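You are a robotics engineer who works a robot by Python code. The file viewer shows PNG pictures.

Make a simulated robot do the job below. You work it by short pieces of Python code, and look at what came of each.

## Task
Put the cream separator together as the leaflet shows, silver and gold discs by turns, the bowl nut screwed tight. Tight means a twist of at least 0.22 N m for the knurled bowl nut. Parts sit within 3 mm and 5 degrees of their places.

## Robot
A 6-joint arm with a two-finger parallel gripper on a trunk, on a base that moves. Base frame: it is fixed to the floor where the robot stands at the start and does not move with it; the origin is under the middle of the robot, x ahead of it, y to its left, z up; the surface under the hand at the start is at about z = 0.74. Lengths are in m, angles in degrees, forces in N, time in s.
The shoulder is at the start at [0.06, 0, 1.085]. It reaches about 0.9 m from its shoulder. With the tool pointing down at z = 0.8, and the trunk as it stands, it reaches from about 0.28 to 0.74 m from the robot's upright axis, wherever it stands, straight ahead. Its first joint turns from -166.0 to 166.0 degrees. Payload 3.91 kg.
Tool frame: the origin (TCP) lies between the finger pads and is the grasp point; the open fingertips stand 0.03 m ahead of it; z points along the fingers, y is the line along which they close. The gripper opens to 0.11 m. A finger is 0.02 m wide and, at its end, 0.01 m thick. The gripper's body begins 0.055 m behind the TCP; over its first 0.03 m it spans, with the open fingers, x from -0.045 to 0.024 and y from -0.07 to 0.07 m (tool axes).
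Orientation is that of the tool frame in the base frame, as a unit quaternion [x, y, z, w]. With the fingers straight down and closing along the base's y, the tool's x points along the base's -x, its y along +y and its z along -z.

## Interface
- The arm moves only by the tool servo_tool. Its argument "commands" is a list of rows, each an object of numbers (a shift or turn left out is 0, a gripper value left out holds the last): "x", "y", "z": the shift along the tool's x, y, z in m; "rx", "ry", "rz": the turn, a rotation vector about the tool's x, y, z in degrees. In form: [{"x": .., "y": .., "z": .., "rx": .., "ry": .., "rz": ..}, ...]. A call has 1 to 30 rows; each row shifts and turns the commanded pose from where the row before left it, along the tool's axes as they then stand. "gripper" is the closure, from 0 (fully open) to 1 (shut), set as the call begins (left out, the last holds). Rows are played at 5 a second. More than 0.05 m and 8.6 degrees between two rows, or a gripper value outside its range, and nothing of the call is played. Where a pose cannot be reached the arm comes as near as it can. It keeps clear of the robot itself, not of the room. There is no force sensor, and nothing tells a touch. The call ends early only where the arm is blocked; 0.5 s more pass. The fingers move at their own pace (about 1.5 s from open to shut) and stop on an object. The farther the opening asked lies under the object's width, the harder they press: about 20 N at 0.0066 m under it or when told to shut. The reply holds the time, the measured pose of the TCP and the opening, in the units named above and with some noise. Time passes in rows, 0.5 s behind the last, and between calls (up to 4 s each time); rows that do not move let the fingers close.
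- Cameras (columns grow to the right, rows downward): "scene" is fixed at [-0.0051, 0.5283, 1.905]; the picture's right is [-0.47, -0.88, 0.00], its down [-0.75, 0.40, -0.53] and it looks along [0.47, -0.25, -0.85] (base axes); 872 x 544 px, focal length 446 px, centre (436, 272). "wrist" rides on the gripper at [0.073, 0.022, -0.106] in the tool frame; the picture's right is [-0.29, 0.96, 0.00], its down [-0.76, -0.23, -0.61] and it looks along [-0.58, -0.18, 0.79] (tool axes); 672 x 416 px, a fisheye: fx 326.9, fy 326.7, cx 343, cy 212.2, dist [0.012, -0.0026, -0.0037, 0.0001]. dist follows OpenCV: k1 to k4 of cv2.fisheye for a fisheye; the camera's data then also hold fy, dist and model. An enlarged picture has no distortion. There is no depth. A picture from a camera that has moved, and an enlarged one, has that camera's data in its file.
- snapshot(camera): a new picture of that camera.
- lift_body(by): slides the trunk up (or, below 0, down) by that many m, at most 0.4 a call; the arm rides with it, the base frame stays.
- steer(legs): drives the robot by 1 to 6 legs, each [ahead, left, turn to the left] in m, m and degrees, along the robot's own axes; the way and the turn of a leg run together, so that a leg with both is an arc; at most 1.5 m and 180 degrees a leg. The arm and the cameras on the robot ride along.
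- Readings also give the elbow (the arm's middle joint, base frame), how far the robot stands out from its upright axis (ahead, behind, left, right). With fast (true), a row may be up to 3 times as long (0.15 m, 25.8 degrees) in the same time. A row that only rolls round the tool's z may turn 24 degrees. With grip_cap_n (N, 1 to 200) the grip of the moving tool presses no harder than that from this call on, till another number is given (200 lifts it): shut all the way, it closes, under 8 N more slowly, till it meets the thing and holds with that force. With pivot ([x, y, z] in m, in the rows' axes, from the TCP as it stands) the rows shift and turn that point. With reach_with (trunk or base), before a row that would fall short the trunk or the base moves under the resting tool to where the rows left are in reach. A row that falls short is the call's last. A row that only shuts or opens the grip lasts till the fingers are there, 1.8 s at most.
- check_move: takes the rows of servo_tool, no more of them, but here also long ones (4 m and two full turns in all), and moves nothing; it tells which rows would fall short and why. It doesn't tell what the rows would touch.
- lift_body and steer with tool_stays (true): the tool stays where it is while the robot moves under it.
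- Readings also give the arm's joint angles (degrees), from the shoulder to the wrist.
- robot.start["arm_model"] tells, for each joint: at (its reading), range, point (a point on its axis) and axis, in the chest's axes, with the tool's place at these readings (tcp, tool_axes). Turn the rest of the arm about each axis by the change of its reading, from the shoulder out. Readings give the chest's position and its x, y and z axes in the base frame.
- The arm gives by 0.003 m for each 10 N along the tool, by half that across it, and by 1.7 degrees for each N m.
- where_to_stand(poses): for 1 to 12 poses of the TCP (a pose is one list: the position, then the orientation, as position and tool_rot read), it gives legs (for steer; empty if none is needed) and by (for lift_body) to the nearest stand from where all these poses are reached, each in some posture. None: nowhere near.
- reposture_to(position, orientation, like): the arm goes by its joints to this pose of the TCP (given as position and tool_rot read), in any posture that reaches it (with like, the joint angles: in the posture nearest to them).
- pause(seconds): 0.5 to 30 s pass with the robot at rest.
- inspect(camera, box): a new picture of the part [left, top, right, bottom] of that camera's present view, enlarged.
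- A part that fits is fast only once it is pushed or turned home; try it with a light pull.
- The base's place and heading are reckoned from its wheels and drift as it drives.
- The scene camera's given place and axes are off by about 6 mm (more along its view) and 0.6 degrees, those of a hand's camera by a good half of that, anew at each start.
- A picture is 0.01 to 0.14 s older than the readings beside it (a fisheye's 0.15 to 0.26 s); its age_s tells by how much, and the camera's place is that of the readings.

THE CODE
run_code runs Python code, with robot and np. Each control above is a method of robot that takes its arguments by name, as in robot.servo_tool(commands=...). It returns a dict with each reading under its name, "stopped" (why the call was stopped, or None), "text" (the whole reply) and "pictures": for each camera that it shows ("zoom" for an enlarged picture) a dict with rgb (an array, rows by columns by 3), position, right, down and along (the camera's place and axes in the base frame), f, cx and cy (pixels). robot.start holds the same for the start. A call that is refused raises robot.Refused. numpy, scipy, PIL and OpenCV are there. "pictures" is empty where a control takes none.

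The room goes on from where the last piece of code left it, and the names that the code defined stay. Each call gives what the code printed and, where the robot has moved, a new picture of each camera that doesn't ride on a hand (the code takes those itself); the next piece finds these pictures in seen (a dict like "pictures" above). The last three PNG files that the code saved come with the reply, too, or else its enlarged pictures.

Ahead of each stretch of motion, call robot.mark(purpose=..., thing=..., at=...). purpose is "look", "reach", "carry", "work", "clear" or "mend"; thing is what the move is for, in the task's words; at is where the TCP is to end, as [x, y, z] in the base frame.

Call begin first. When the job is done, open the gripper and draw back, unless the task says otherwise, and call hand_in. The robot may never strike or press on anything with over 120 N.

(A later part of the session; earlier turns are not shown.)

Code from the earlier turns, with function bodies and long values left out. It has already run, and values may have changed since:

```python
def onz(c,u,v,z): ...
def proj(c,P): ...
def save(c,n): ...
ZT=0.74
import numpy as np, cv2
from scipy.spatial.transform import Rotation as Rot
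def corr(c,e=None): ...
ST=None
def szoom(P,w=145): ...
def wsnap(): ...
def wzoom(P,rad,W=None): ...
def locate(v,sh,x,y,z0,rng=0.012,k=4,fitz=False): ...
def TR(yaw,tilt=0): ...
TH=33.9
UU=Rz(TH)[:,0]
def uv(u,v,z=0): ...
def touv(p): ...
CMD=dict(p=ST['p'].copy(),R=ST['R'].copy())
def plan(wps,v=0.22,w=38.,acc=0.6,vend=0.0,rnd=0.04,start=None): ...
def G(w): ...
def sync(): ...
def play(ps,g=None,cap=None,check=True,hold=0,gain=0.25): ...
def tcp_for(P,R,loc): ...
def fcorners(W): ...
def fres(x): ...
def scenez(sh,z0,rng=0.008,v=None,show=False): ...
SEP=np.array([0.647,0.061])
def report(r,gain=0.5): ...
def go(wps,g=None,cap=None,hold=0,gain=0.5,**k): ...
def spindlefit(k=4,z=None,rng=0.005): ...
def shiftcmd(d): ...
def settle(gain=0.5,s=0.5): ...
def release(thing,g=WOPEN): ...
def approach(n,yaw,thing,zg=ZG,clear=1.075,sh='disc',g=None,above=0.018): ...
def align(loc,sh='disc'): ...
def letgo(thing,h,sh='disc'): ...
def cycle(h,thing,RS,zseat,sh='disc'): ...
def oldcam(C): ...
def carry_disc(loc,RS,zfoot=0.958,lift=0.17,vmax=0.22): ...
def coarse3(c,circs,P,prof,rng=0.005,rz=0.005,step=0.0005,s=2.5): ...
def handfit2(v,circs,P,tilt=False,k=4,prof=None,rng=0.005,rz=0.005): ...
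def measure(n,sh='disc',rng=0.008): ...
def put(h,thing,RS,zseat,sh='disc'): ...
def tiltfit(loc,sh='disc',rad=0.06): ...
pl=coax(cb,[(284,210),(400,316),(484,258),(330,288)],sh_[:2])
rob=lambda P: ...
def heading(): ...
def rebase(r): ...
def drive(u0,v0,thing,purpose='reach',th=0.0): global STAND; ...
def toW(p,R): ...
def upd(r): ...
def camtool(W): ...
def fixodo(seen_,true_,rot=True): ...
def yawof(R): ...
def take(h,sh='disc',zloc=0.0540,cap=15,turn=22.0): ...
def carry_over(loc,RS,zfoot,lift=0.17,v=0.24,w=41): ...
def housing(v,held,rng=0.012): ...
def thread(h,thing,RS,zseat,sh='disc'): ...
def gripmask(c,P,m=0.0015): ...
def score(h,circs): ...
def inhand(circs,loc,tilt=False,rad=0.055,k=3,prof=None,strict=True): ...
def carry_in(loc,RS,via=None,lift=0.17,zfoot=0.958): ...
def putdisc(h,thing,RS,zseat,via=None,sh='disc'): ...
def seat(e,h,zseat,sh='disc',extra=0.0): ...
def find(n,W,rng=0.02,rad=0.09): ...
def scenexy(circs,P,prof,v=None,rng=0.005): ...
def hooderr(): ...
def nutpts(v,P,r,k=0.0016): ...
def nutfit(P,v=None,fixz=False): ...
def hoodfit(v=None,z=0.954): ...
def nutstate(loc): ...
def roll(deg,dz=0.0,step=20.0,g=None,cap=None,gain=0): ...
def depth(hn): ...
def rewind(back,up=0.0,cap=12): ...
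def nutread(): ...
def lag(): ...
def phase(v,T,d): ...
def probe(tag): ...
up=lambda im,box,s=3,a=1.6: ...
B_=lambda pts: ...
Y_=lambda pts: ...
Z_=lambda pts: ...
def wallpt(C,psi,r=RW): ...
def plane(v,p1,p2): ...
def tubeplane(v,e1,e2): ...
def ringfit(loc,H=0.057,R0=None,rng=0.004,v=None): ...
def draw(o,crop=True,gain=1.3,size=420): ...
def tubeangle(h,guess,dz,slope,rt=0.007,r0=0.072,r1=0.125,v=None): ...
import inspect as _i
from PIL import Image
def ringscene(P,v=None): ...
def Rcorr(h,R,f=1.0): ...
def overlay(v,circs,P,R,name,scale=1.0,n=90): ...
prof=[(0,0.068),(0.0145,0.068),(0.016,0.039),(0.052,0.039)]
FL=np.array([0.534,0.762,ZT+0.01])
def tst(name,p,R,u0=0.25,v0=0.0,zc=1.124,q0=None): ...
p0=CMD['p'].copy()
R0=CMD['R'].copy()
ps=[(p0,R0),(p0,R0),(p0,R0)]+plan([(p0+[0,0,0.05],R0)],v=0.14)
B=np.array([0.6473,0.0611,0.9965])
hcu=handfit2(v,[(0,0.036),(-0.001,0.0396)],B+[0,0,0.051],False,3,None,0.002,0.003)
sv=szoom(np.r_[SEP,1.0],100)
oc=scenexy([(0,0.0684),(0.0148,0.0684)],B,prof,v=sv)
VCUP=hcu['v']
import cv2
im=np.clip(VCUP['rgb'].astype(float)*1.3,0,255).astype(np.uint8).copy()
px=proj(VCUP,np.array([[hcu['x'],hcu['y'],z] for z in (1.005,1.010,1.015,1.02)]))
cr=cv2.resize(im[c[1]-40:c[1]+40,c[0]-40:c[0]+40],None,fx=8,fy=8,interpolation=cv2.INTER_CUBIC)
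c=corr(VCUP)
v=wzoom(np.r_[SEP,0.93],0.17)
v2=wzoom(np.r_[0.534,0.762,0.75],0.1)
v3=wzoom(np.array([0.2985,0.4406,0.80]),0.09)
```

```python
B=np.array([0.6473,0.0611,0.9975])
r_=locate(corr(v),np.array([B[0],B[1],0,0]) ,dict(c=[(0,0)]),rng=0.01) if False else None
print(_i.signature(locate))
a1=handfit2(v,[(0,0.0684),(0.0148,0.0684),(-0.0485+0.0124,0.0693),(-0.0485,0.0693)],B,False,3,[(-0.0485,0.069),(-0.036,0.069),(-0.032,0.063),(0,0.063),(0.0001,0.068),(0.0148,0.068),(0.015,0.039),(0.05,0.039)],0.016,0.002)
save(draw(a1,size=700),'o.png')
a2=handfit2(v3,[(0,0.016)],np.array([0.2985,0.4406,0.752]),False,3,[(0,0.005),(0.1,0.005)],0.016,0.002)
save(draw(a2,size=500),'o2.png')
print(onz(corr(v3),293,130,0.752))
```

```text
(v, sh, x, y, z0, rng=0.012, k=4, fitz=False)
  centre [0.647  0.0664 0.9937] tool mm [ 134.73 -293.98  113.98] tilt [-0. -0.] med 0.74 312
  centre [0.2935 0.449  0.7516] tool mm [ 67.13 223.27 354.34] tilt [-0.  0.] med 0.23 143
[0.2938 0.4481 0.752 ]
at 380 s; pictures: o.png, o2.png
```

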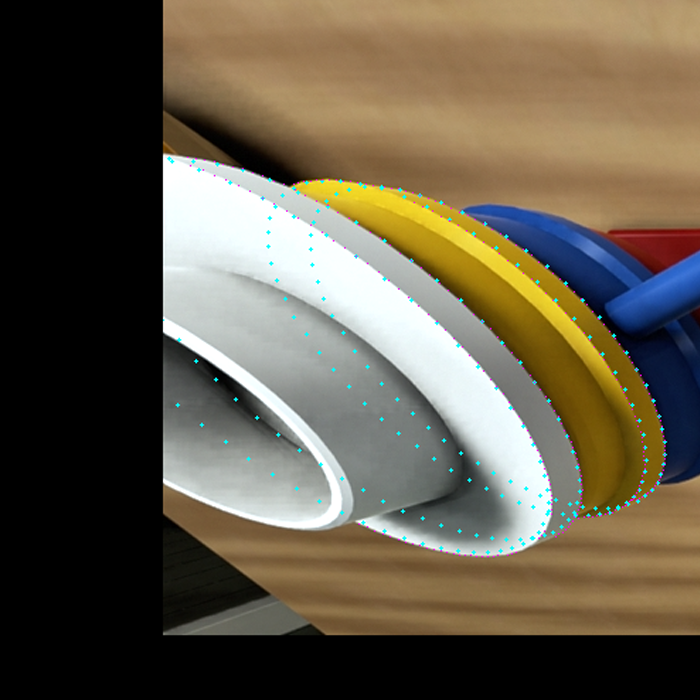

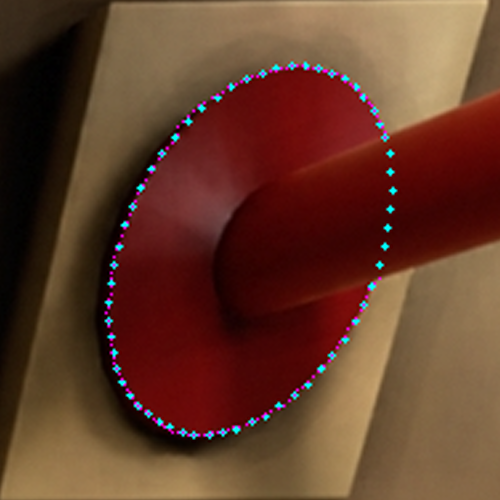

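```python
fixodo([[0.647,0.0664],[0.2938,0.4485]],[[0.6473,0.0611],[0.2985,0.4406]],rot=False)
fv=szoom(FL,45)
of=scenexy([(0,0.030)],np.array([0.534,0.762,ZT+0.006]),[(-0.004,0.0295),(0.002,0.0295)],v=fv,rng=0.008)
save(draw(of,size=500),'o.png')
FL=np.array([of['x'],of['y'],ZT+0.008]); print(FL,touv(FL))
Ph=np.r_[FL[:2],0.822]
wps=[(uv(0.79,0.31,0.99),TR(-30),0.09),(np.r_[FL[:2],0.89],TR(-56),0.04),(Ph,TR(-56))]
ps=plan(wps)
for p,R in ps: print(np.round(touv(p),3),round(p[2],3),round(yawof(R),1))
```

```text
odo fix: turn 0.0 shift at hand mm [ 2.5 -6.6  0. ] left [[0.0022, -0.0013], [-0.0022, 0.0013]]
  scene xy [0.5301 0.7608] off [ 117.2 -700. ] 1.85 76
[0.5301 0.7608 0.7477] [0.8643 0.3357]
[0.625 0.016] 1.103 48.0
[0.637 0.038] 1.095 42.2
[0.652 0.065] 1.084 34.9
[0.668 0.092] 1.074 27.7
[0.683 0.12 ] 1.063 20.4
[0.698 0.147] 1.053 13.2
[0.714 0.174] 1.042 5.9
[0.729 0.202] 1.032 -1.4
[0.745 0.229] 1.021 -8.6
[0.76  0.257] 1.011 -15.9
[0.776 0.282] 0.998 -23.1
[0.793 0.302] 0.981 -30.4
[0.812 0.316] 0.959 -37.6
[0.833 0.325] 0.933 -44.9
[0.852 0.332] 0.904 -52.1
[0.863 0.335] 0.873 -56.0
[0.864 0.336] 0.846 -56.0
[0.864 0.336] 0.828 -56.0
[0.864 0.336] 0.822 -56.0
at 380 s; pictures: o.png
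```

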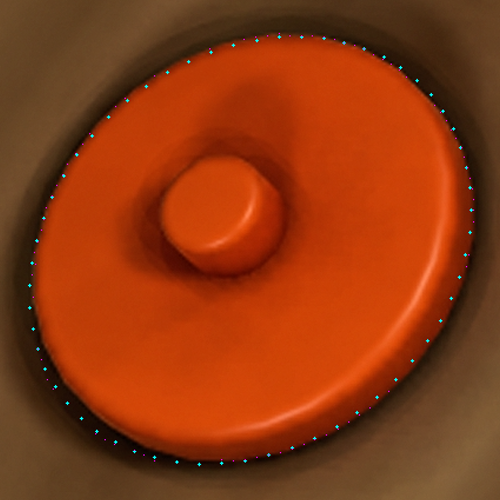

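```python
robot.mark(purpose='reach',thing='orange float',at=Ph.tolist())
r=play(ps,g=G(0.034),cap=20,gain=0.5)
settle()
v=wzoom(FL,0.045); save(v,'w.png'); VF=v
save(wsnap(),'w2.png')
a=handfit2(v,[(0,0.030)],np.r_[FL[:2],ZT+0.006],False,3,[(0,0.007),(0.012,0.007)],0.01,0.002)
save(draw(a,size=500),'o.png')
```

```text
t 384.7 cmd [0.5301 0.7608 0.822 ] err [ 0.8 -0.5 -0.6] deg [-0.04 -0.27  0.33] w 0.0338 q [-32.9, 84.0, 0.0, 30.2, -0.3, 65.7, 123.4] 
t 385.2 cmd [0.5305 0.7605 0.8217] err [ 0.3 -0.2 -0.6] deg [-0.03 -0.1   0.13] w 0.0338 q [-32.9, 84.0, 0.0, 30.2, -0.3, 65.7, 123.4] 
  centre [0.5293 0.7616 0.7489] tool mm [ 1.99 -0.64 72.49] tilt [-0.  0.] med 0.78 110
at 385 s; pictures: scene, w.png, w2.png, o.png
```

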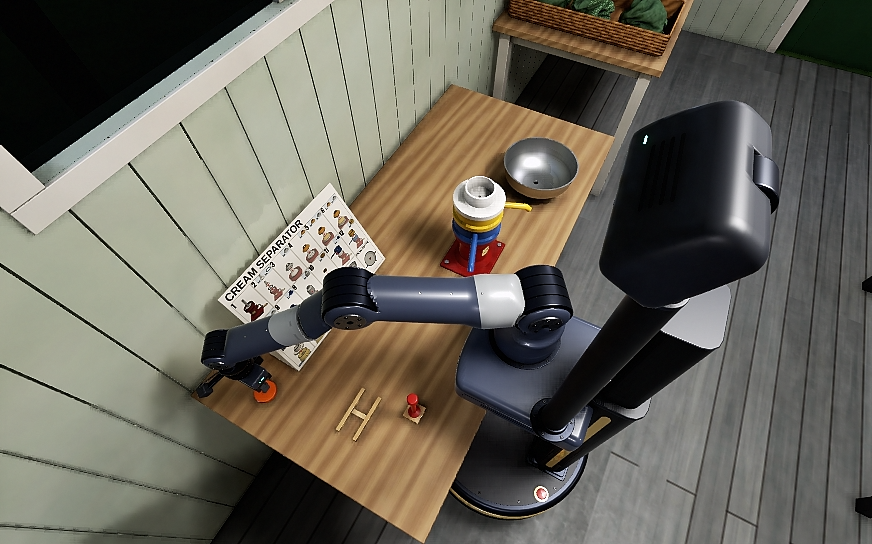

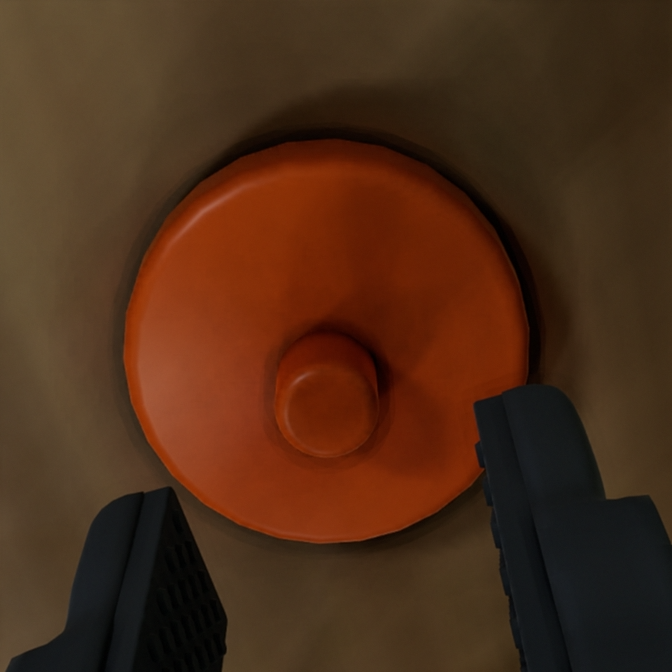

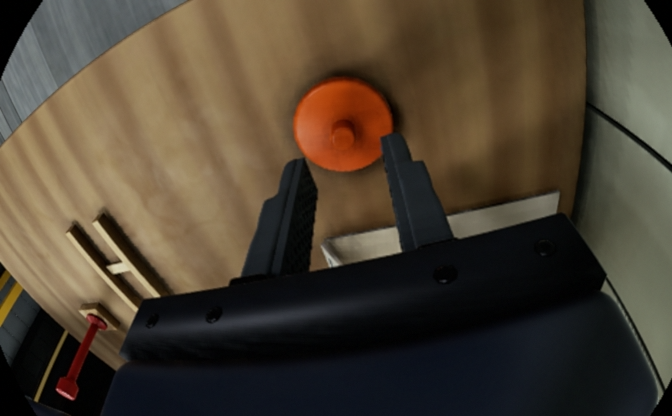

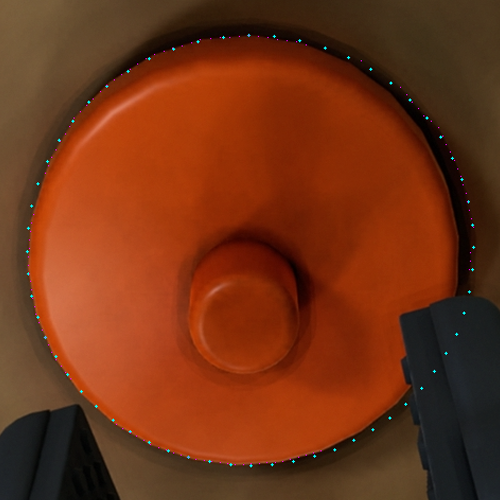

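```python
def silpts(v,test,minA=200):
    im=cv2.GaussianBlur(v['rgb'].astype(np.float32),(0,0),1.0)
    m=test(im[...,0],im[...,1],im[...,2]).astype(np.uint8)
    cs,_=cv2.findContours(m,cv2.RETR_EXTERNAL,cv2.CHAIN_APPROX_NONE)
    c=max(cs,key=cv2.contourArea); return c[:,0,:].astype(float)
from scipy.spatial import ConvexHull
from scipy.optimize import least_squares
def silres(c,pts,P,circs,R=np.eye(3)):
    a=np.linspace(0,2*np.pi,120,endpoint=False)
    X=np.vstack([P+np.c_[r_*np.cos(a),r_*np.sin(a),np.full(120,dz)]@R.T for dz,r_ in circs])
    px=np.array(proj(c,X))[:,:2]; H=ConvexHull(px)
    return (pts@H.equations[:,:2].T+H.equations[:,2]).max(1)
orange=lambda r,g,b:(r>70)&(r>2.1*g)&(b<40)
cw=corr(VF); pw=silpts(VF,orange); cs_=corr(fv); ps_=silpts(fv,orange)
pw=pw[~((pw[:,0]>465)&(pw[:,1]>375)&(pw[:,1]<490))]
def f(x):
    cir=[(0.002,x[4]),(x[5]-0.002,x[4]),(0,x[4]-0.002),(x[5],x[4]-0.002)]
    return np.r_[silres(cw,pw,np.array([x[0],x[1],ZT]),cir),silres(cs_,ps_,np.array([x[2],x[3],ZT]),cir)]
s=least_squares(f,[0.53,0.761,0.53,0.761,0.03,0.009],loss='cauchy',x_scale=0.001); print(np.round(s.x,4),np.median(abs(s.fun)))
X=s.x
for nm,px in [('knob top',(327,410)),('knob base',(326,381))]:
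    for z in (0.746,0.75,0.754,0.758,0.762):
        print(nm,z,np.round((onz(cw,px[0],px[1],z)[:2]-X[:2])*1000,1), 'r',round(1000*np.linalg.norm(onz(cw,px[0]+51,px[1],z)-onz(cw,px[0],px[1],z)),2))
```

```text
[0.5285 0.76   0.5307 0.7604 0.0287 0.0105] 0.5940414796001505
knob top 0.746 [ 2.7 -7. ] r 7.6
knob top 0.75 [ 2.2 -5.3] r 7.43
knob top 0.754 [ 1.6 -3.5] r 7.26
knob top 0.758 [ 1.1 -1.8] r 7.09
knob top 0.762 [ 0.5 -0.1] r 6.92
knob base 0.746 [ 1.2 -2.7] r 7.49
knob base 0.75 [ 0.7 -1.1] r 7.32
knob base 0.754 [0.2 0.6] r 7.15
knob base 0.758 [-0.3  2.2] r 6.98
knob base 0.762 [-0.8  3.8] r 6.82
at 385 s; pictures: none, as the robot has not moved
```

```python
Pg=np.array([0.5287,0.7601,0.7842])
robot.mark(purpose='reach',thing='orange float',at=Pg.tolist())
r=go([(Pg,TR(-56))],g=G(0.028),v=0.07)
settle()
def floatfit(P0,z=None,t=0.0105,rr=0.0287,free=False):
    v=wzoom(np.array(P0)+[0,0,0.008],0.042); c=corr(v); pts=silpts(v,orange)
    cir=[(0.002,rr),(t-0.002,rr),(0,rr-0.002),(t,rr-0.002)]
    x=np.array(P0,float)
    for it in range(3):
        res=silres(c,pts,x,cir); k=abs(res)<(25,8,3)[it]
        s=least_squares(lambda y:silres(c,pts[k],np.r_[y[:2],y[2] if free else P0[2]],cir),x,loss='cauchy',x_scale=0.001); x=np.r_[s.x[:2],s.x[2] if free else P0[2]]
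    loc=ST['R'].T@(x-ST['p'])
    print('  float base',np.round(x,4),'tool',np.round(loc*1000,2),'med',round(np.median(abs(s.fun)),2),k.sum())
    return x,loc,v
x,loc,v=floatfit([0.5285,0.76,ZT]); floatfit([0.5285,0.76,ZT],free=True)
save(v,'w.png')
```

```text
t 386.4 cmd [0.5287 0.7601 0.7842] err [1.1 1.1 1.3] deg [ 0.06  0.14 -0.14] w 0.028 q [-33.0, 88.6, 0.0, 26.9, 0.3, 64.4, 123.7] 
t 386.9 cmd [0.5292 0.7607 0.7849] err [0.5 0.5 0.7] deg [ 0.02  0.06 -0.06] w 0.028 q [-33.0, 88.6, 0.0, 26.9, 0.3, 64.4, 123.7] 
  float base [0.5297 0.7591 0.7397] tool [-1.62 -0.81 45.53] med 1.08 610
  float base [0.5296 0.7599 0.7408] tool [-0.93 -0.38 44.42] med 0.7 639
at 387 s; pictures: scene, w.png
```

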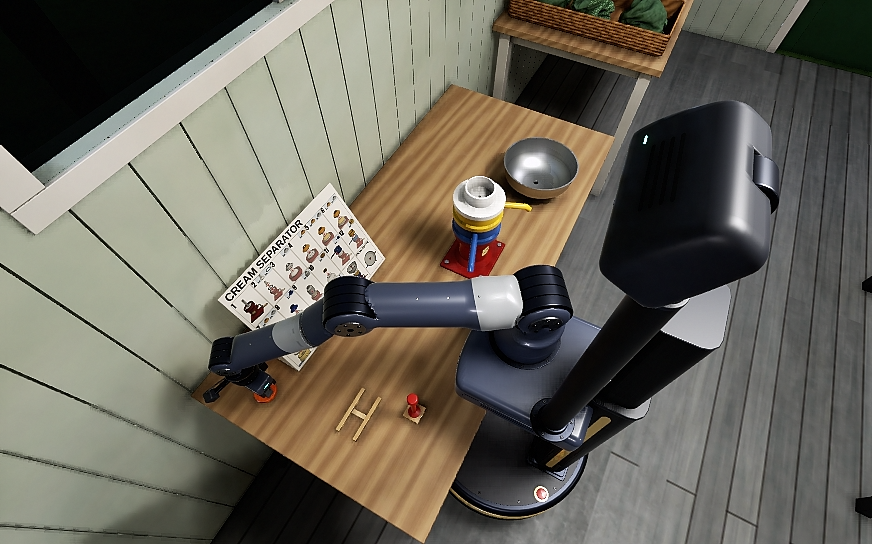

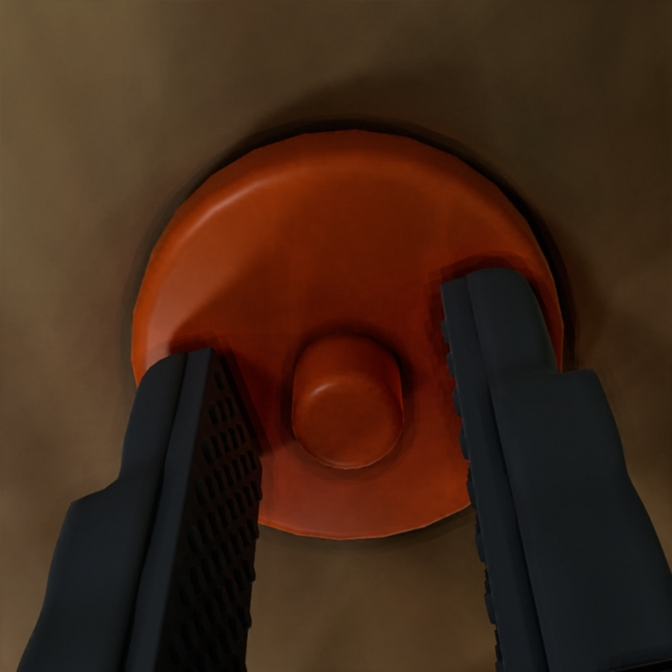

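```python
p=ST['p']+[0,0,-0.0015]; R=ST['R'].copy()
r=play([(p,R),(p,R)],g=1.0,cap=20,gain=0)
settle(0)
print(ST['w'])
x,loc,v=floatfit([0.5295,0.7597,ZT],free=True); save(v,'w.png')
```

```text
t 387.5 cmd [0.5295 0.7609 0.7837] err [-0.1 -0.2  0. ] deg [-0.05 -0.03  0.03] w 0.0127 q [-33.0, 88.7, 0.0, 27.0, 0.2, 64.3, 123.7] 
t 388.0 cmd [0.5295 0.7609 0.7837] err [-0.1 -0.1  0. ] deg [-0.06 -0.04  0.03] w 0.0126 q [-33.0, 88.7, 0.0, 26.9, 0.2, 64.4, 123.7] 
0.0126
  float base [0.5293 0.761  0.7402] tool [ 0.16 -0.1  43.5 ] med 0.57 701
at 388 s; pictures: scene, w.png
```

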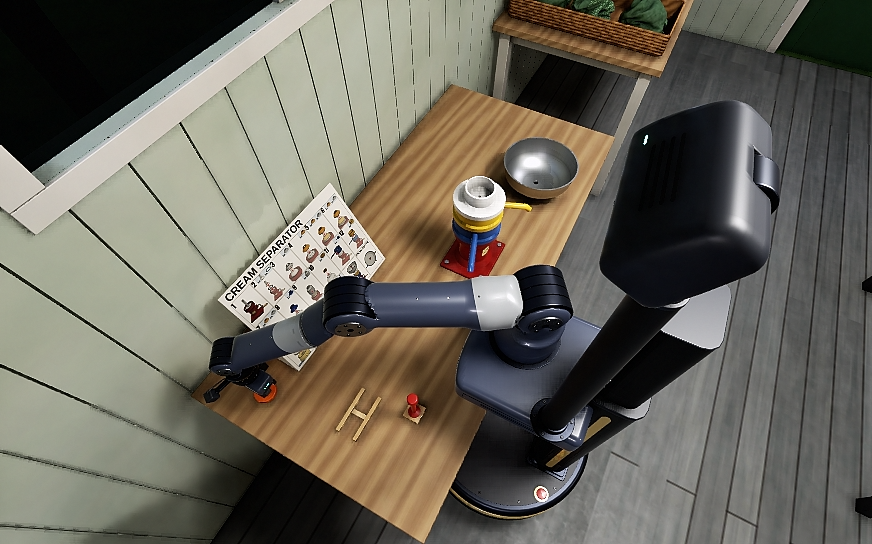

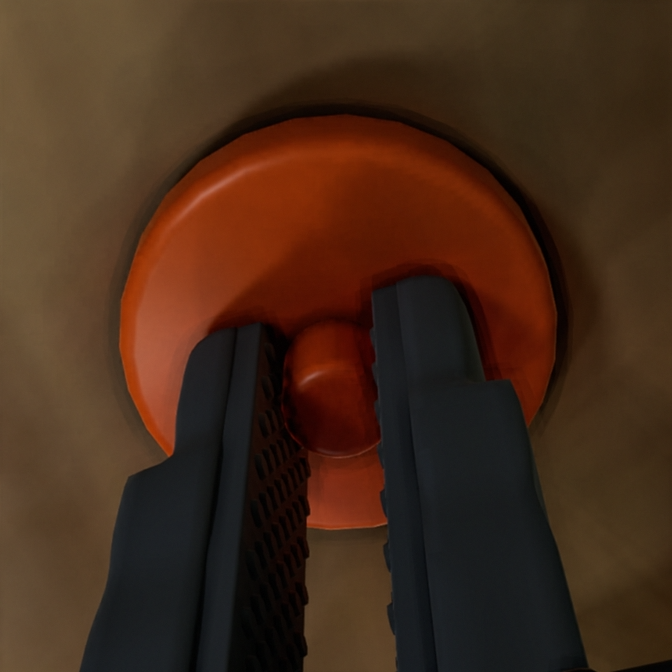

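```python
LOCF=np.array([0.0002,-0.0001,0.0437])
TK=np.array([0.804,-0.287,0.8443])
tv=szoom(TK-[0,0,0.04],125); TV=tv
im=tv['rgb'].astype(float); im=np.clip((im/255)**0.7*300,0,255).astype(np.uint8)
Image.fromarray(im).resize((1744,1088),Image.BICUBIC).save('t.png')
ot=scenexy([(0,0.1226),(0,0.1185)],TK,[(-0.045,0.105),(0,0.118)],v=tv)
save(draw(ot,size=800),'o.png')
SV0=szoom(np.r_[SEP,0.98],120); save(SV0,'s.png')
```

```text
scene xy [ 0.8042 -0.2867] off [-156.9  347.5] 0.41 238
at 388 s; pictures: t.png, o.png, s.png
```

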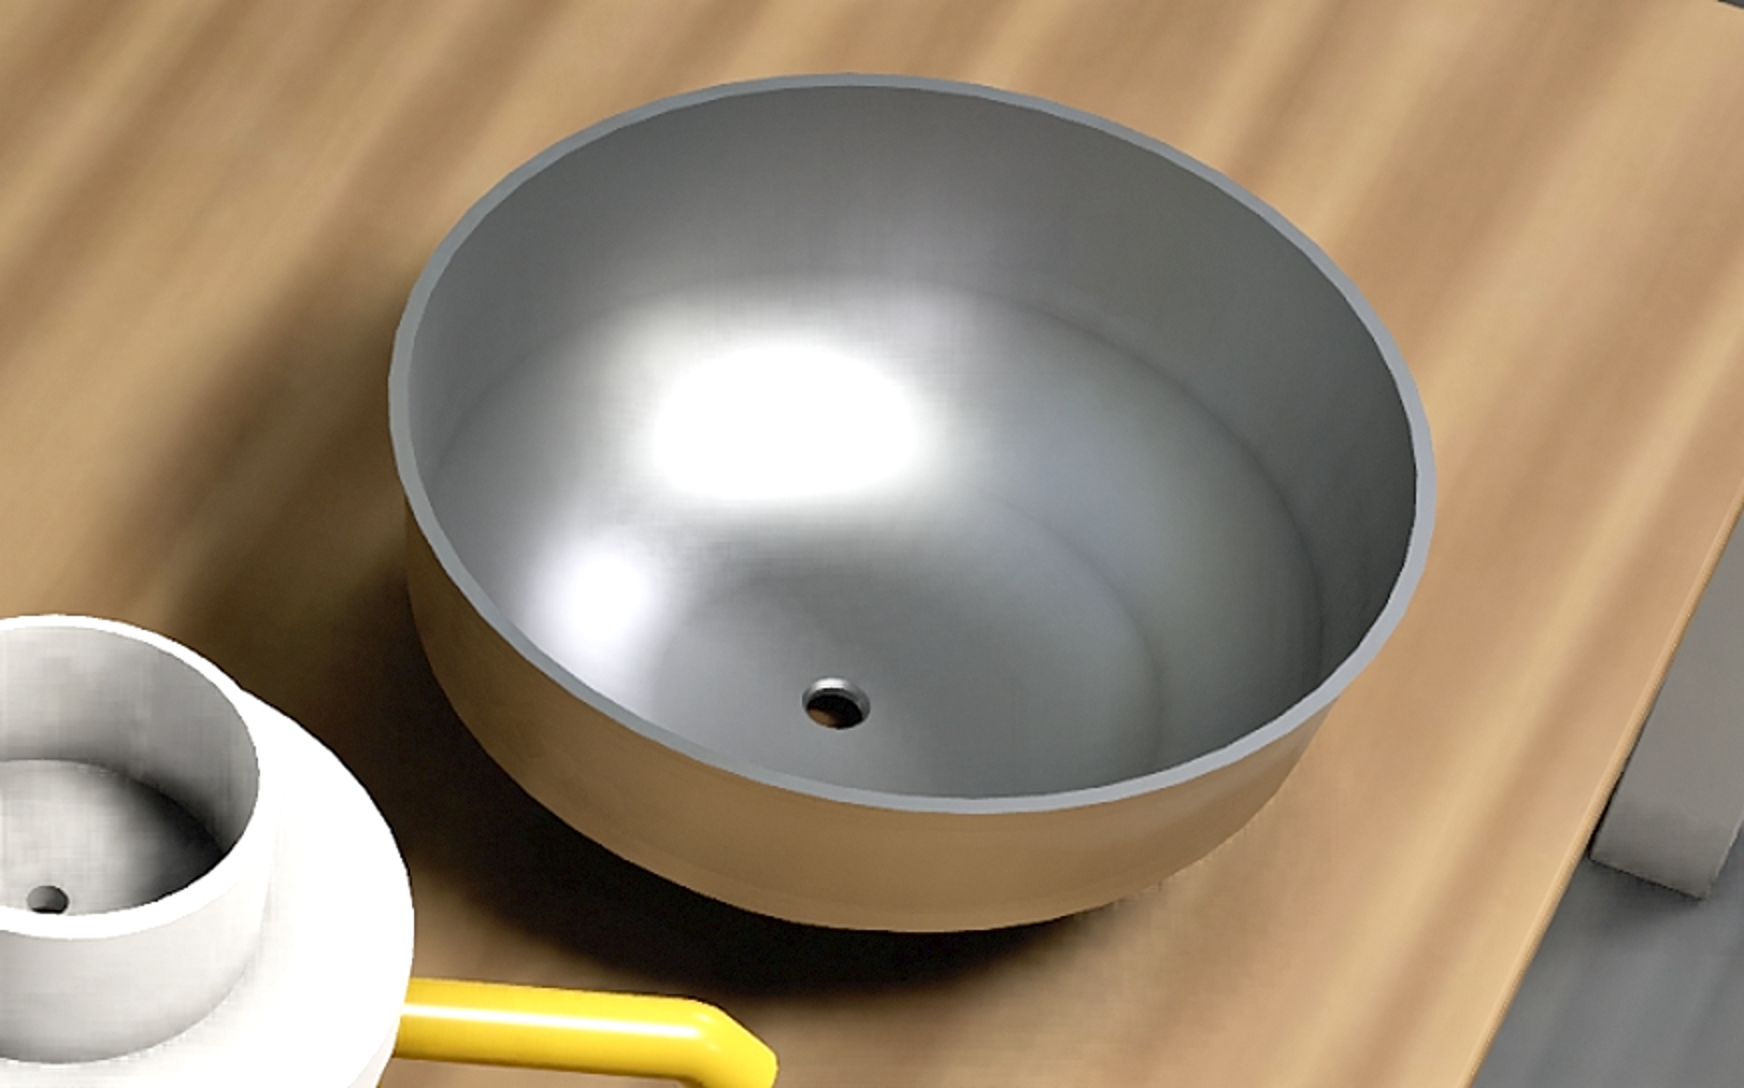

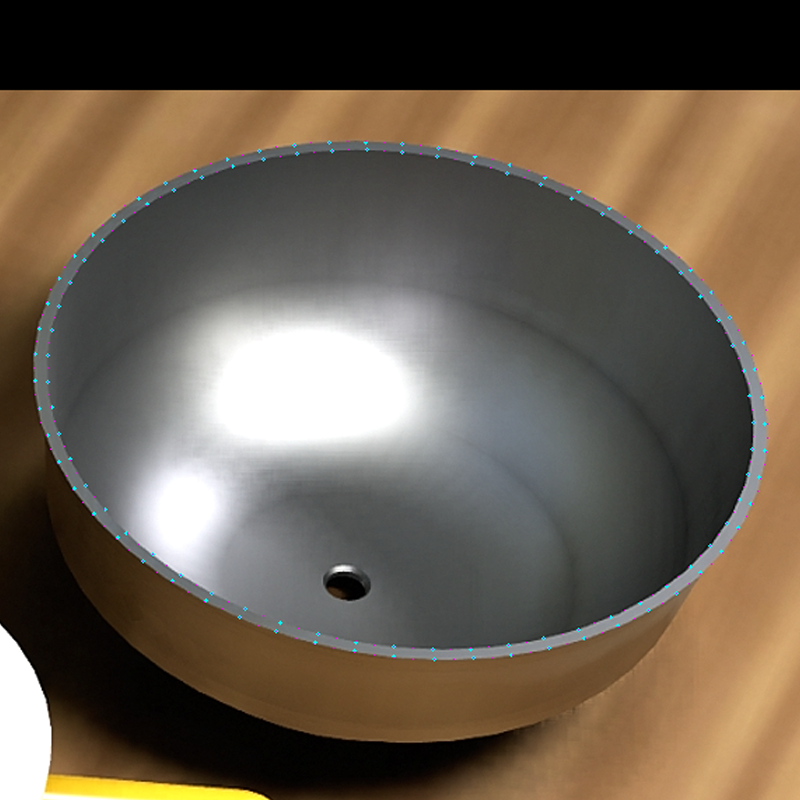

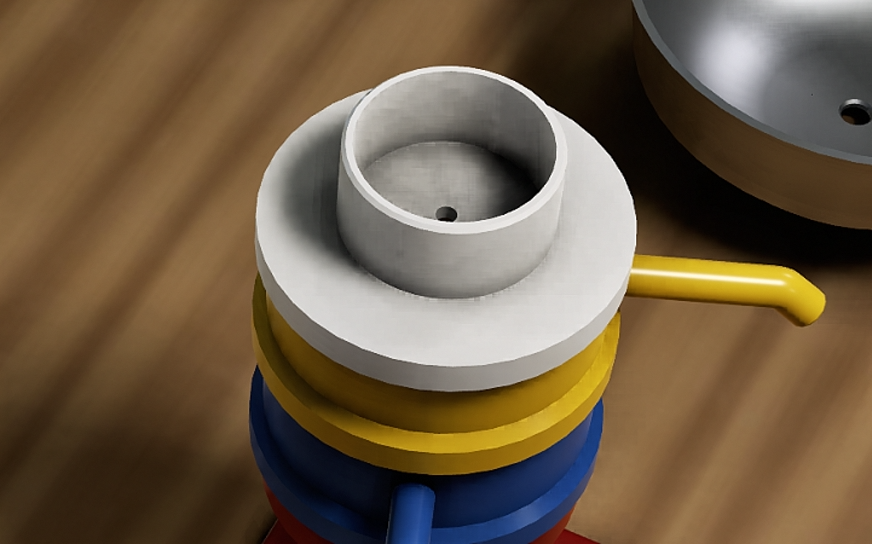

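```python
ct=corr(TV); xy=np.array([0.8042,-0.2867])
def circ_on_axis(c,pts,xy,z0,r0):
    pts=np.array(pts,float)
    def f(x): return [np.linalg.norm(onz(c,u,v_,x[0])[:2]-xy)-x[1] for u,v_ in pts]
    s=least_squares(f,[z0,r0],x_scale=0.001); return np.round(s.x,4),np.round(1000*np.array(s.fun),1)
H2=lambda L:(np.array(L,float)+0.5)/2-0.5
print('crease1',circ_on_axis(ct,H2([(445,455),(490,385),(560,328),(940,282),(1040,305),(1150,365),(1240,440),(1300,540),(1322,630)]),xy,0.79,0.11))
print('crease2',circ_on_axis(ct,H2([(1030,520),(1100,570),(1145,640),(1163,710),(1150,765)]),xy,0.76,0.07))
print('hole',circ_on_axis(ct,H2([(802,703),(872,706),(835,677),(838,730)]),xy,0.755,0.008))
print('outer shoulder',circ_on_axis(ct,H2([(412,590),(440,680),(520,785),(640,868),(790,920),(930,933),(1080,912),(1200,855),(1290,770)]),xy,0.79,0.115))
```

```text
crease1 (array([0.7942, 0.1088]), array([-0.5,  0.4,  1. , -0.9,  1. , -0.5, -0.1, -0.8,  0.3]))
crease2 (array([0.7592, 0.0785]), array([-0.9,  0.8,  0.2,  0.6, -0.6]))
hole (array([0.7513, 0.0089]), array([-0.4,  0.1,  0.1,  0.2]))
outer shoulder (array([0.7906, 0.1109]), array([-0. , -0.2, -0.1,  0.2,  0.2, -0. ,  0. , -0.5,  0.5]))
at 388 s; pictures: none, as the robot has not moved
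```

```python
CUPXY=np.array([0.6473,0.0611])
Rg=TR(45)
Pg=tcp_for(np.r_[CUPXY,1.064],Rg,LOCF); print(Pg)
p0=CMD['p'].copy()
wps=[(p0+np.r_[-0.01*UU[:2],0.10],TR(-54),0.05),(uv(0.72,0.20,1.09),TR(-15),0.12),(Pg+[0,0,0.02],Rg,0.02),(Pg,Rg)]
ps=plan(wps,v=0.24)
for p,R in ps: print(np.round(touv(p),3),round(p[2],3),round(yawof(R),1))
```

```text
[0.6474 0.0613 1.1077]
[0.863 0.336] 0.796 -55.8
[0.859 0.336] 0.831 -55.1
[0.851 0.331] 0.875 -54.1
[0.834 0.316] 0.913 -48.4
[0.812 0.294] 0.948 -41.9
[0.79  0.271] 0.982 -35.4
[0.768 0.248] 1.016 -29.0
[0.748 0.222] 1.044 -22.5
[0.729 0.191] 1.067 -16.0
[0.712 0.156] 1.084 -10.6
[0.697 0.117] 1.094 -5.4
[0.683 0.073] 1.099 -0.1
[0.67  0.029] 1.103 5.1
[ 0.657 -0.016] 1.106 10.4
[ 0.644 -0.06 ] 1.109 15.6
[ 0.631 -0.105] 1.113 20.9
[ 0.618 -0.15 ] 1.116 26.1
[ 0.605 -0.194] 1.119 31.4
[ 0.592 -0.239] 1.122 36.6
[ 0.581 -0.278] 1.125 41.2
[ 0.574 -0.303] 1.124 44.5
[ 0.572 -0.31 ] 1.114 45.0
[ 0.572 -0.31 ] 1.108 45.0
at 388 s; pictures: none, as the robot has not moved
```

```python
robot.mark(purpose='carry',thing='orange float',at=Pg.tolist())
r=play(ps,gain=0.5)
settle()
x,loc,v0_=floatfit(ST['p']+ST['R']@LOCF,free=True)
v=wzoom(np.r_[CUPXY,1.03],0.085)
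hfl=handfit2(v,[(0,0.0684)],np.r_[CUPXY,1.0125],False,3,[(0,0.039),(0.035,0.039),(0.05,0.029),(0.062,0.029)],0.008,0.004)
save(draw(hfl,size=600),'o.png'); save(v,'w.png')
```

```text
t 393.7 cmd [0.6474 0.0613 1.1077] err [-1.8  0.2  1.6] deg [ 0.01  0.19 -0.32] w 0.0126 q [49.1, 17.7, 0.0, 96.5, 0.0, 65.8, -59.1] 
t 394.2 cmd [0.6465 0.0614 1.1085] err [-0.9  0.1  0.8] deg [ 0.01  0.07 -0.12] w 0.0126 q [49.1, 17.8, 0.0, 96.5, 0.0, 65.8, -59.1] 
  float base [0.6472 0.0622 1.0638] tool [-1.43 -0.38 45.13] med 1.05 620
  centre [0.6483 0.0612 1.0125] tool mm [-1.59 -1.97 96.46] tilt [ 0. -0.] med 0.25 117
at 394 s; pictures: scene, o.png, w.png
```

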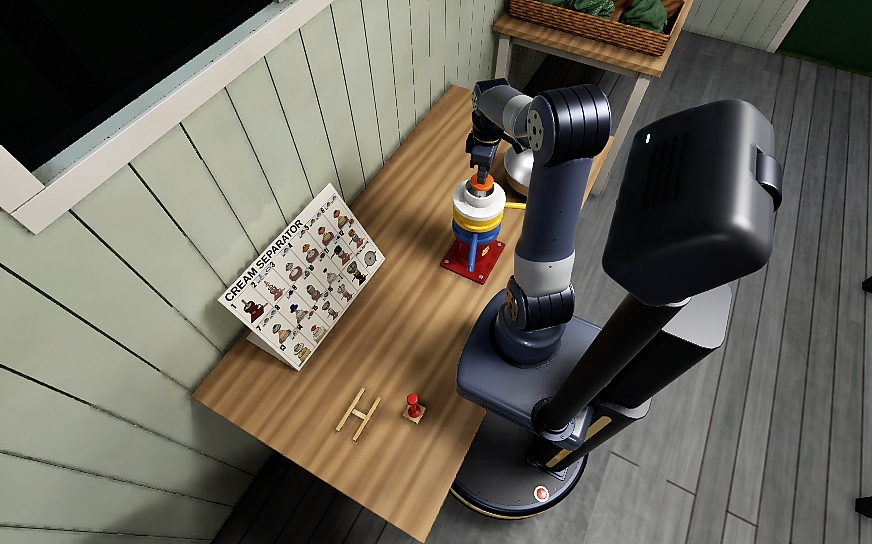

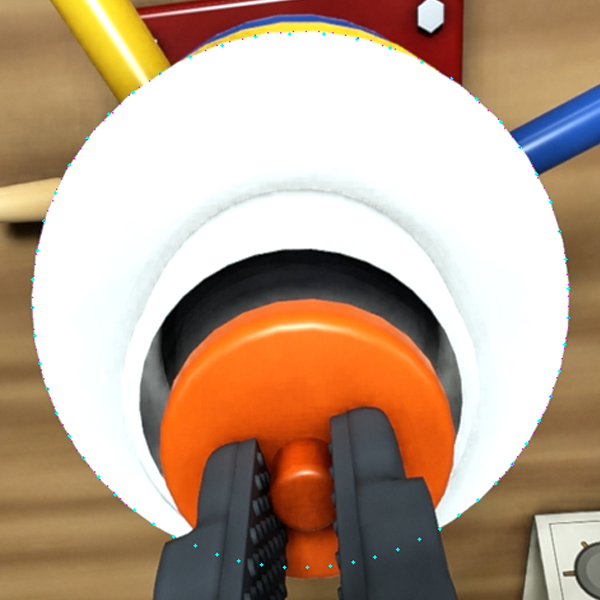

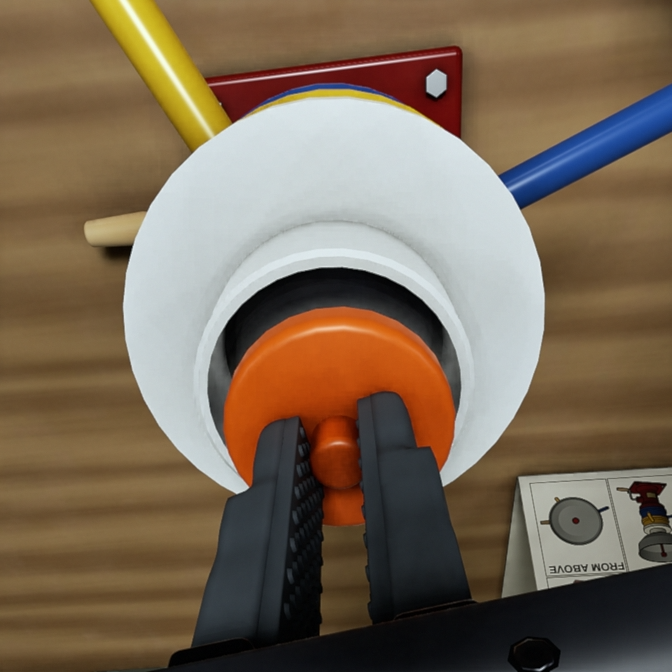

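```python
orange=lambda r,g,b:(r>70)&(r>1.45*g)&(r>2.4*b)&(r-g>45)
x,loc,v0_=floatfit(ST['p']+ST['R']@LOCF,free=True)
CUPO=np.array([hfl['x'],hfl['y']])
Pg=tcp_for(np.r_[CUPO-[0.0003,0.0001],1.0135],Rg,LOCF); print(Pg)
robot.mark(purpose='carry',thing='orange float',at=Pg.tolist())
r=go([(Pg+[0,0,0.03],Rg,0.01),(Pg,Rg)],v=0.06,gain=0.5)
settle()
x,loc,v0_=floatfit(ST['p']+ST['R']@LOCF,free=True)
v=wzoom(np.r_[CUPXY,1.03],0.085)
hfl=handfit2(v,[(0,0.0684)],np.r_[CUPO,1.0125],False,3,[(0,0.039),(0.035,0.039)],0.004,0.004)
save(v,'w.png')
```

```text
float base [0.6458 0.0614 1.0656] tool [ 0.15  0.03 43.37] med 0.56 901
[0.648  0.0613 1.0572]
t 395.7 cmd [0.648  0.0613 1.0572] err [-1.  -1.5  1. ] deg [-0.08  0.09  0.17] w 0.0126 q [49.3, 22.7, 0.0, 100.4, -0.1, 57.0, -59.7] 
t 396.2 cmd [0.6475 0.0605 1.0577] err [-0.4 -0.8  0.5] deg [0.01 0.12 0.07] w 0.0126 q [49.3, 22.7, 0.0, 100.3, 0.0, 57.0, -59.8] 
  float base [0.6503 0.0618 1.0106] tool [-3.34 -1.   47.34] med 0.81 201
  centre [0.6484 0.0617 1.0123] tool mm [-1.99  0.31 45.6 ] tilt [-0. -0.] med 0.25 115
at 396 s; pictures: scene, w.png
```

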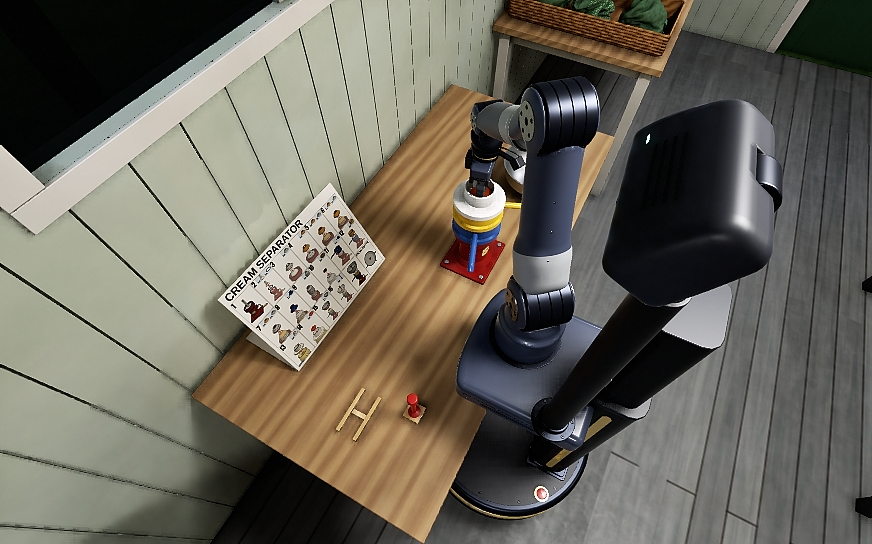

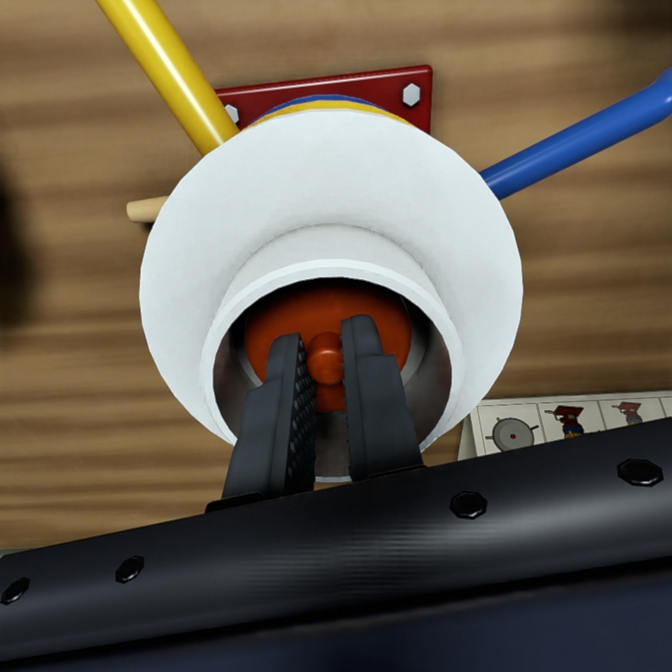

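```python
Pg=ST['p']+ST['R']@np.array([-0.0013,0.0002,0.0020]); R=ST['R'].copy()
robot.mark(purpose='carry',thing='orange float',at=Pg.tolist())
r=play([(Pg,R)],gain=0)
v=wzoom(np.r_[CUPXY,1.03],0.085)
hfl=handfit2(v,[(0,0.0684)],np.r_[CUPO,1.0125],False,3,[(0,0.039),(0.035,0.039)],0.004,0.004)
save(v,'w.png')
```

```text
t 396.7 cmd [0.6481 0.0612 1.0559] err [-0.7 -1.2  2.3] deg [-0.05 -0.02 -0.06] w 0.0126 q [49.2, 22.8, 0.0, 100.3, -0.1, 57.0, -59.6] 
  centre [0.6491 0.0628 1.0103] tool mm [-1.98  0.33 45.61] tilt [-0. -0.] med 0.25 114
at 397 s; pictures: scene, w.png
```

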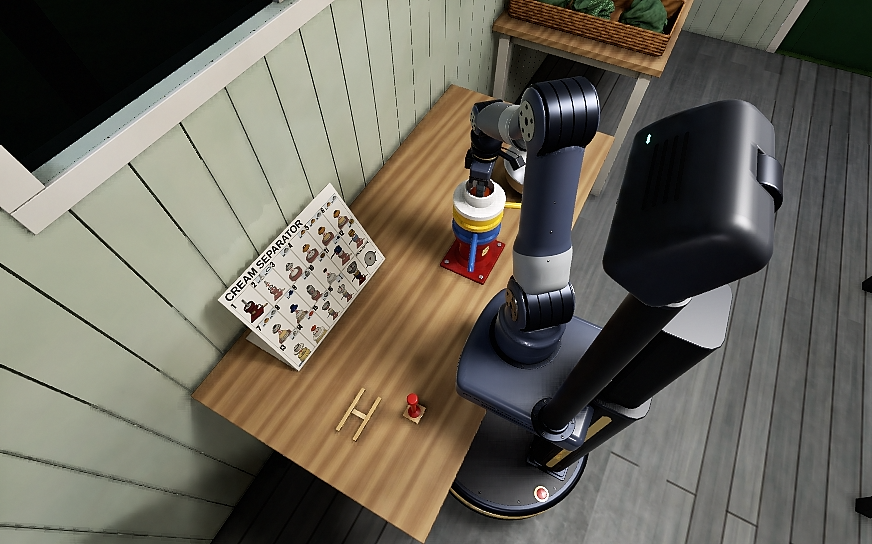

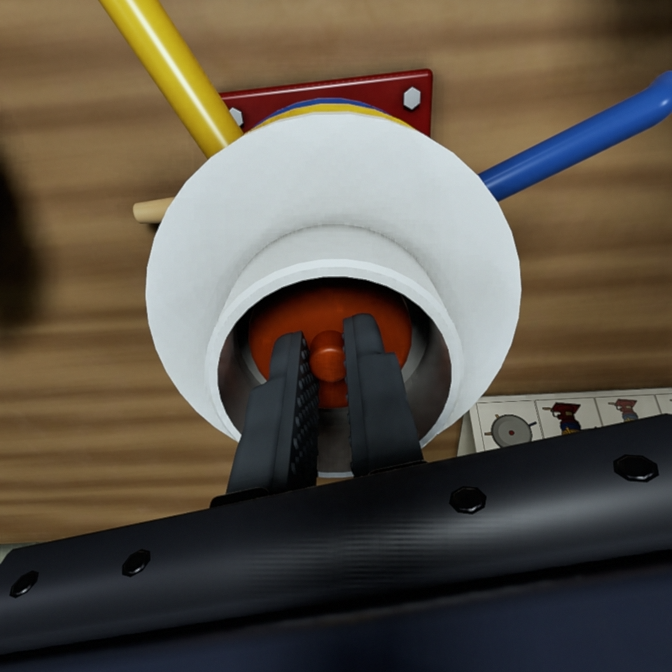

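```python
settle(0)
v=wzoom(np.r_[CUPXY,1.03],0.085)
hfl=handfit2(v,[(0,0.0684)],np.r_[CUPO,1.0125],False,3,[(0,0.039),(0.035,0.039)],0.004,0.004)
v=wzoom(ST['p']+ST['R']@np.array([0,0,0.03]),0.04)
save(v,'w.png')
```

```text
t 397.2 cmd [0.6481 0.0612 1.0559] err [-0.7 -1.2  2.2] deg [-0.05 -0.02 -0.05] w 0.0126 q [49.2, 22.8, 0.0, 100.3, -0.1, 57.0, -59.6] 
  centre [0.6488 0.0625 1.0104] tool mm [-1.53  0.38 45.56] tilt [ 0. -0.] med 0.25 116
at 397 s; pictures: scene, w.png
```

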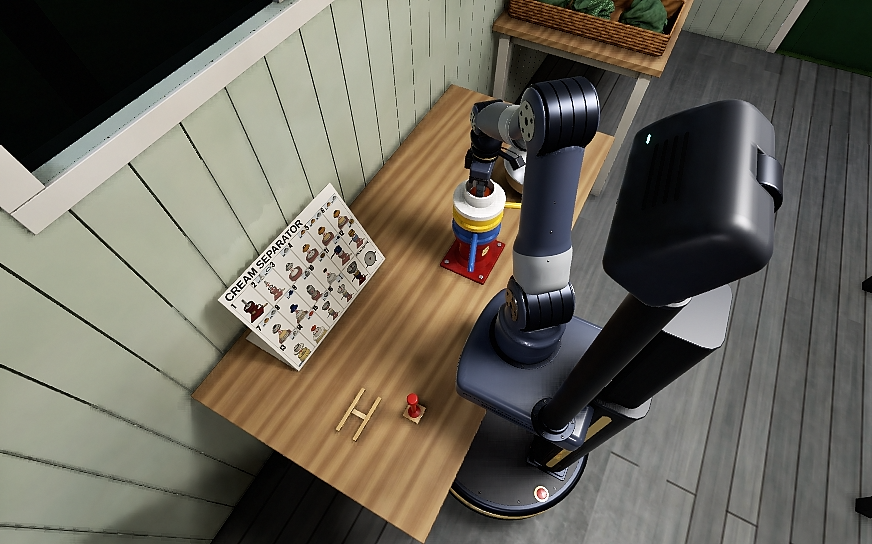

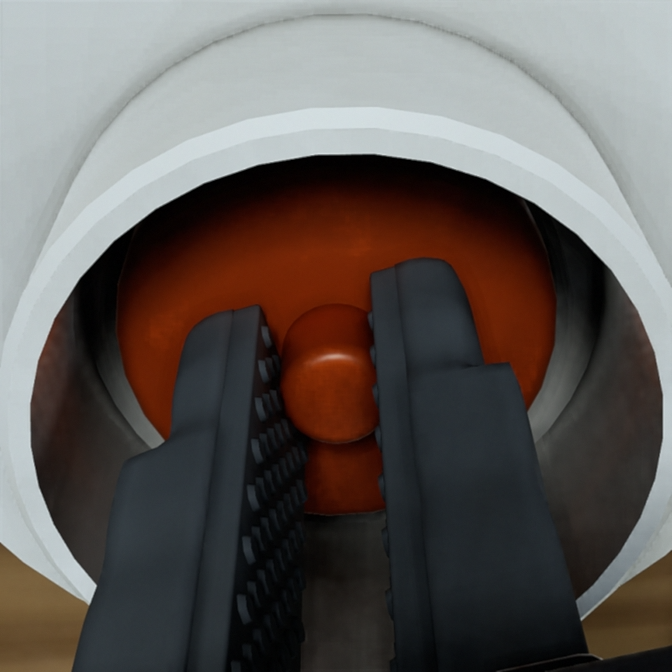

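```python
TK=np.array([0.8042,-0.2867,0.8443]); AT=110+TH; TT=11.6
def tankR(a,t=TT): return TR(a-90)@Rot.from_rotvec(np.radians([t,0,0])).as_matrix()
d=np.array([np.cos(np.radians(AT)),np.sin(np.radians(AT)),0])
Rk=tankR(AT)
if Rk[:,2]@d>0: 
    def tankR(a,t=TT): return TR(a-90)@Rot.from_rotvec(np.radians([-t,0,0])).as_matrix()
    Rk=tankR(AT)
print(np.round(Rk,3), Rk[:,2]@d, Rk[:,1]@d)
rim=TK+0.1205*d
Ph=rim-0.052*Rk[:,2]
p0=CMD['p'].copy(); R0=CMD['R'].copy()
ps1=[(p0+[0,0,0.001],R0),(p0+[0,0,0.002],R0)]
robot.mark(purpose='clear',thing='orange float',at=(p0+[0,0,0.06]).tolist())
pl=plan([(p0+[0,0,0.065],R0)],v=0.15,start=ps1[-1])
print(len(pl),np.round([p for p,_ in pl],3))
print(touv(Ph),Ph)
```

```text
[[-0.589 -0.791  0.162]
 [-0.808  0.577 -0.118]
 [ 0.    -0.201 -0.98 ]] -0.20107792114596465 0.9795752495993443
Traceback (most recent call last):
  File "code148", line 14, in <module>
    pl=plan([(p0+[0,0,0.065],R0)],v=0.15,start=ps1[-1])
  File "code11", line 7, in plan
    s0=start or CMD; P=[s0['p']];RR=[s0['R']];rad=[0]
                        ~~^^^^^
TypeError: tuple indices must be integers or slices, not str
at 397 s; pictures: none, as the robot has not moved
```

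```python
ps1=[(p0+[0,0,0.001],R0),(p0+[0,0,0.002],R0),(p0+[0,0,0.002],R0)]
pl=plan([(p0+[0,0,0.062],R0)],v=0.15,start=dict(p=ps1[-1][0],R=R0))
robot.mark(purpose='clear',thing='orange float',at=(p0+[0,0,0.062]).tolist())
r=play(ps1+pl,g=G(0.028),cap=20,gain=0.5)
sv=szoom(np.r_[SEP,1.02],80); save(sv,'s.png')
v=wzoom(np.r_[CUPXY,1.03],0.085); save(v,'w.png'); VFL=v
hfl=handfit2(v,[(0,0.0684)],np.r_[CUPO,1.0125],False,3,[(0,0.039),(0.035,0.039)],0.006,0.012)
```

```text
t 399.0 cmd [0.6481 0.0612 1.1179] err [ 0.8  1.  -0.1] deg [ 0.01  0.07 -0.07] w 0.0274 q [48.8, 17.5, 0.0, 95.3, -0.1, 67.3, -59.3] 
  centre [0.6477 0.061  1.0135] tool mm [  0.78  -0.13 104.39] tilt [ 0. -0.] med 0.24 123
at 399 s; pictures: scene, s.png, w.png
```

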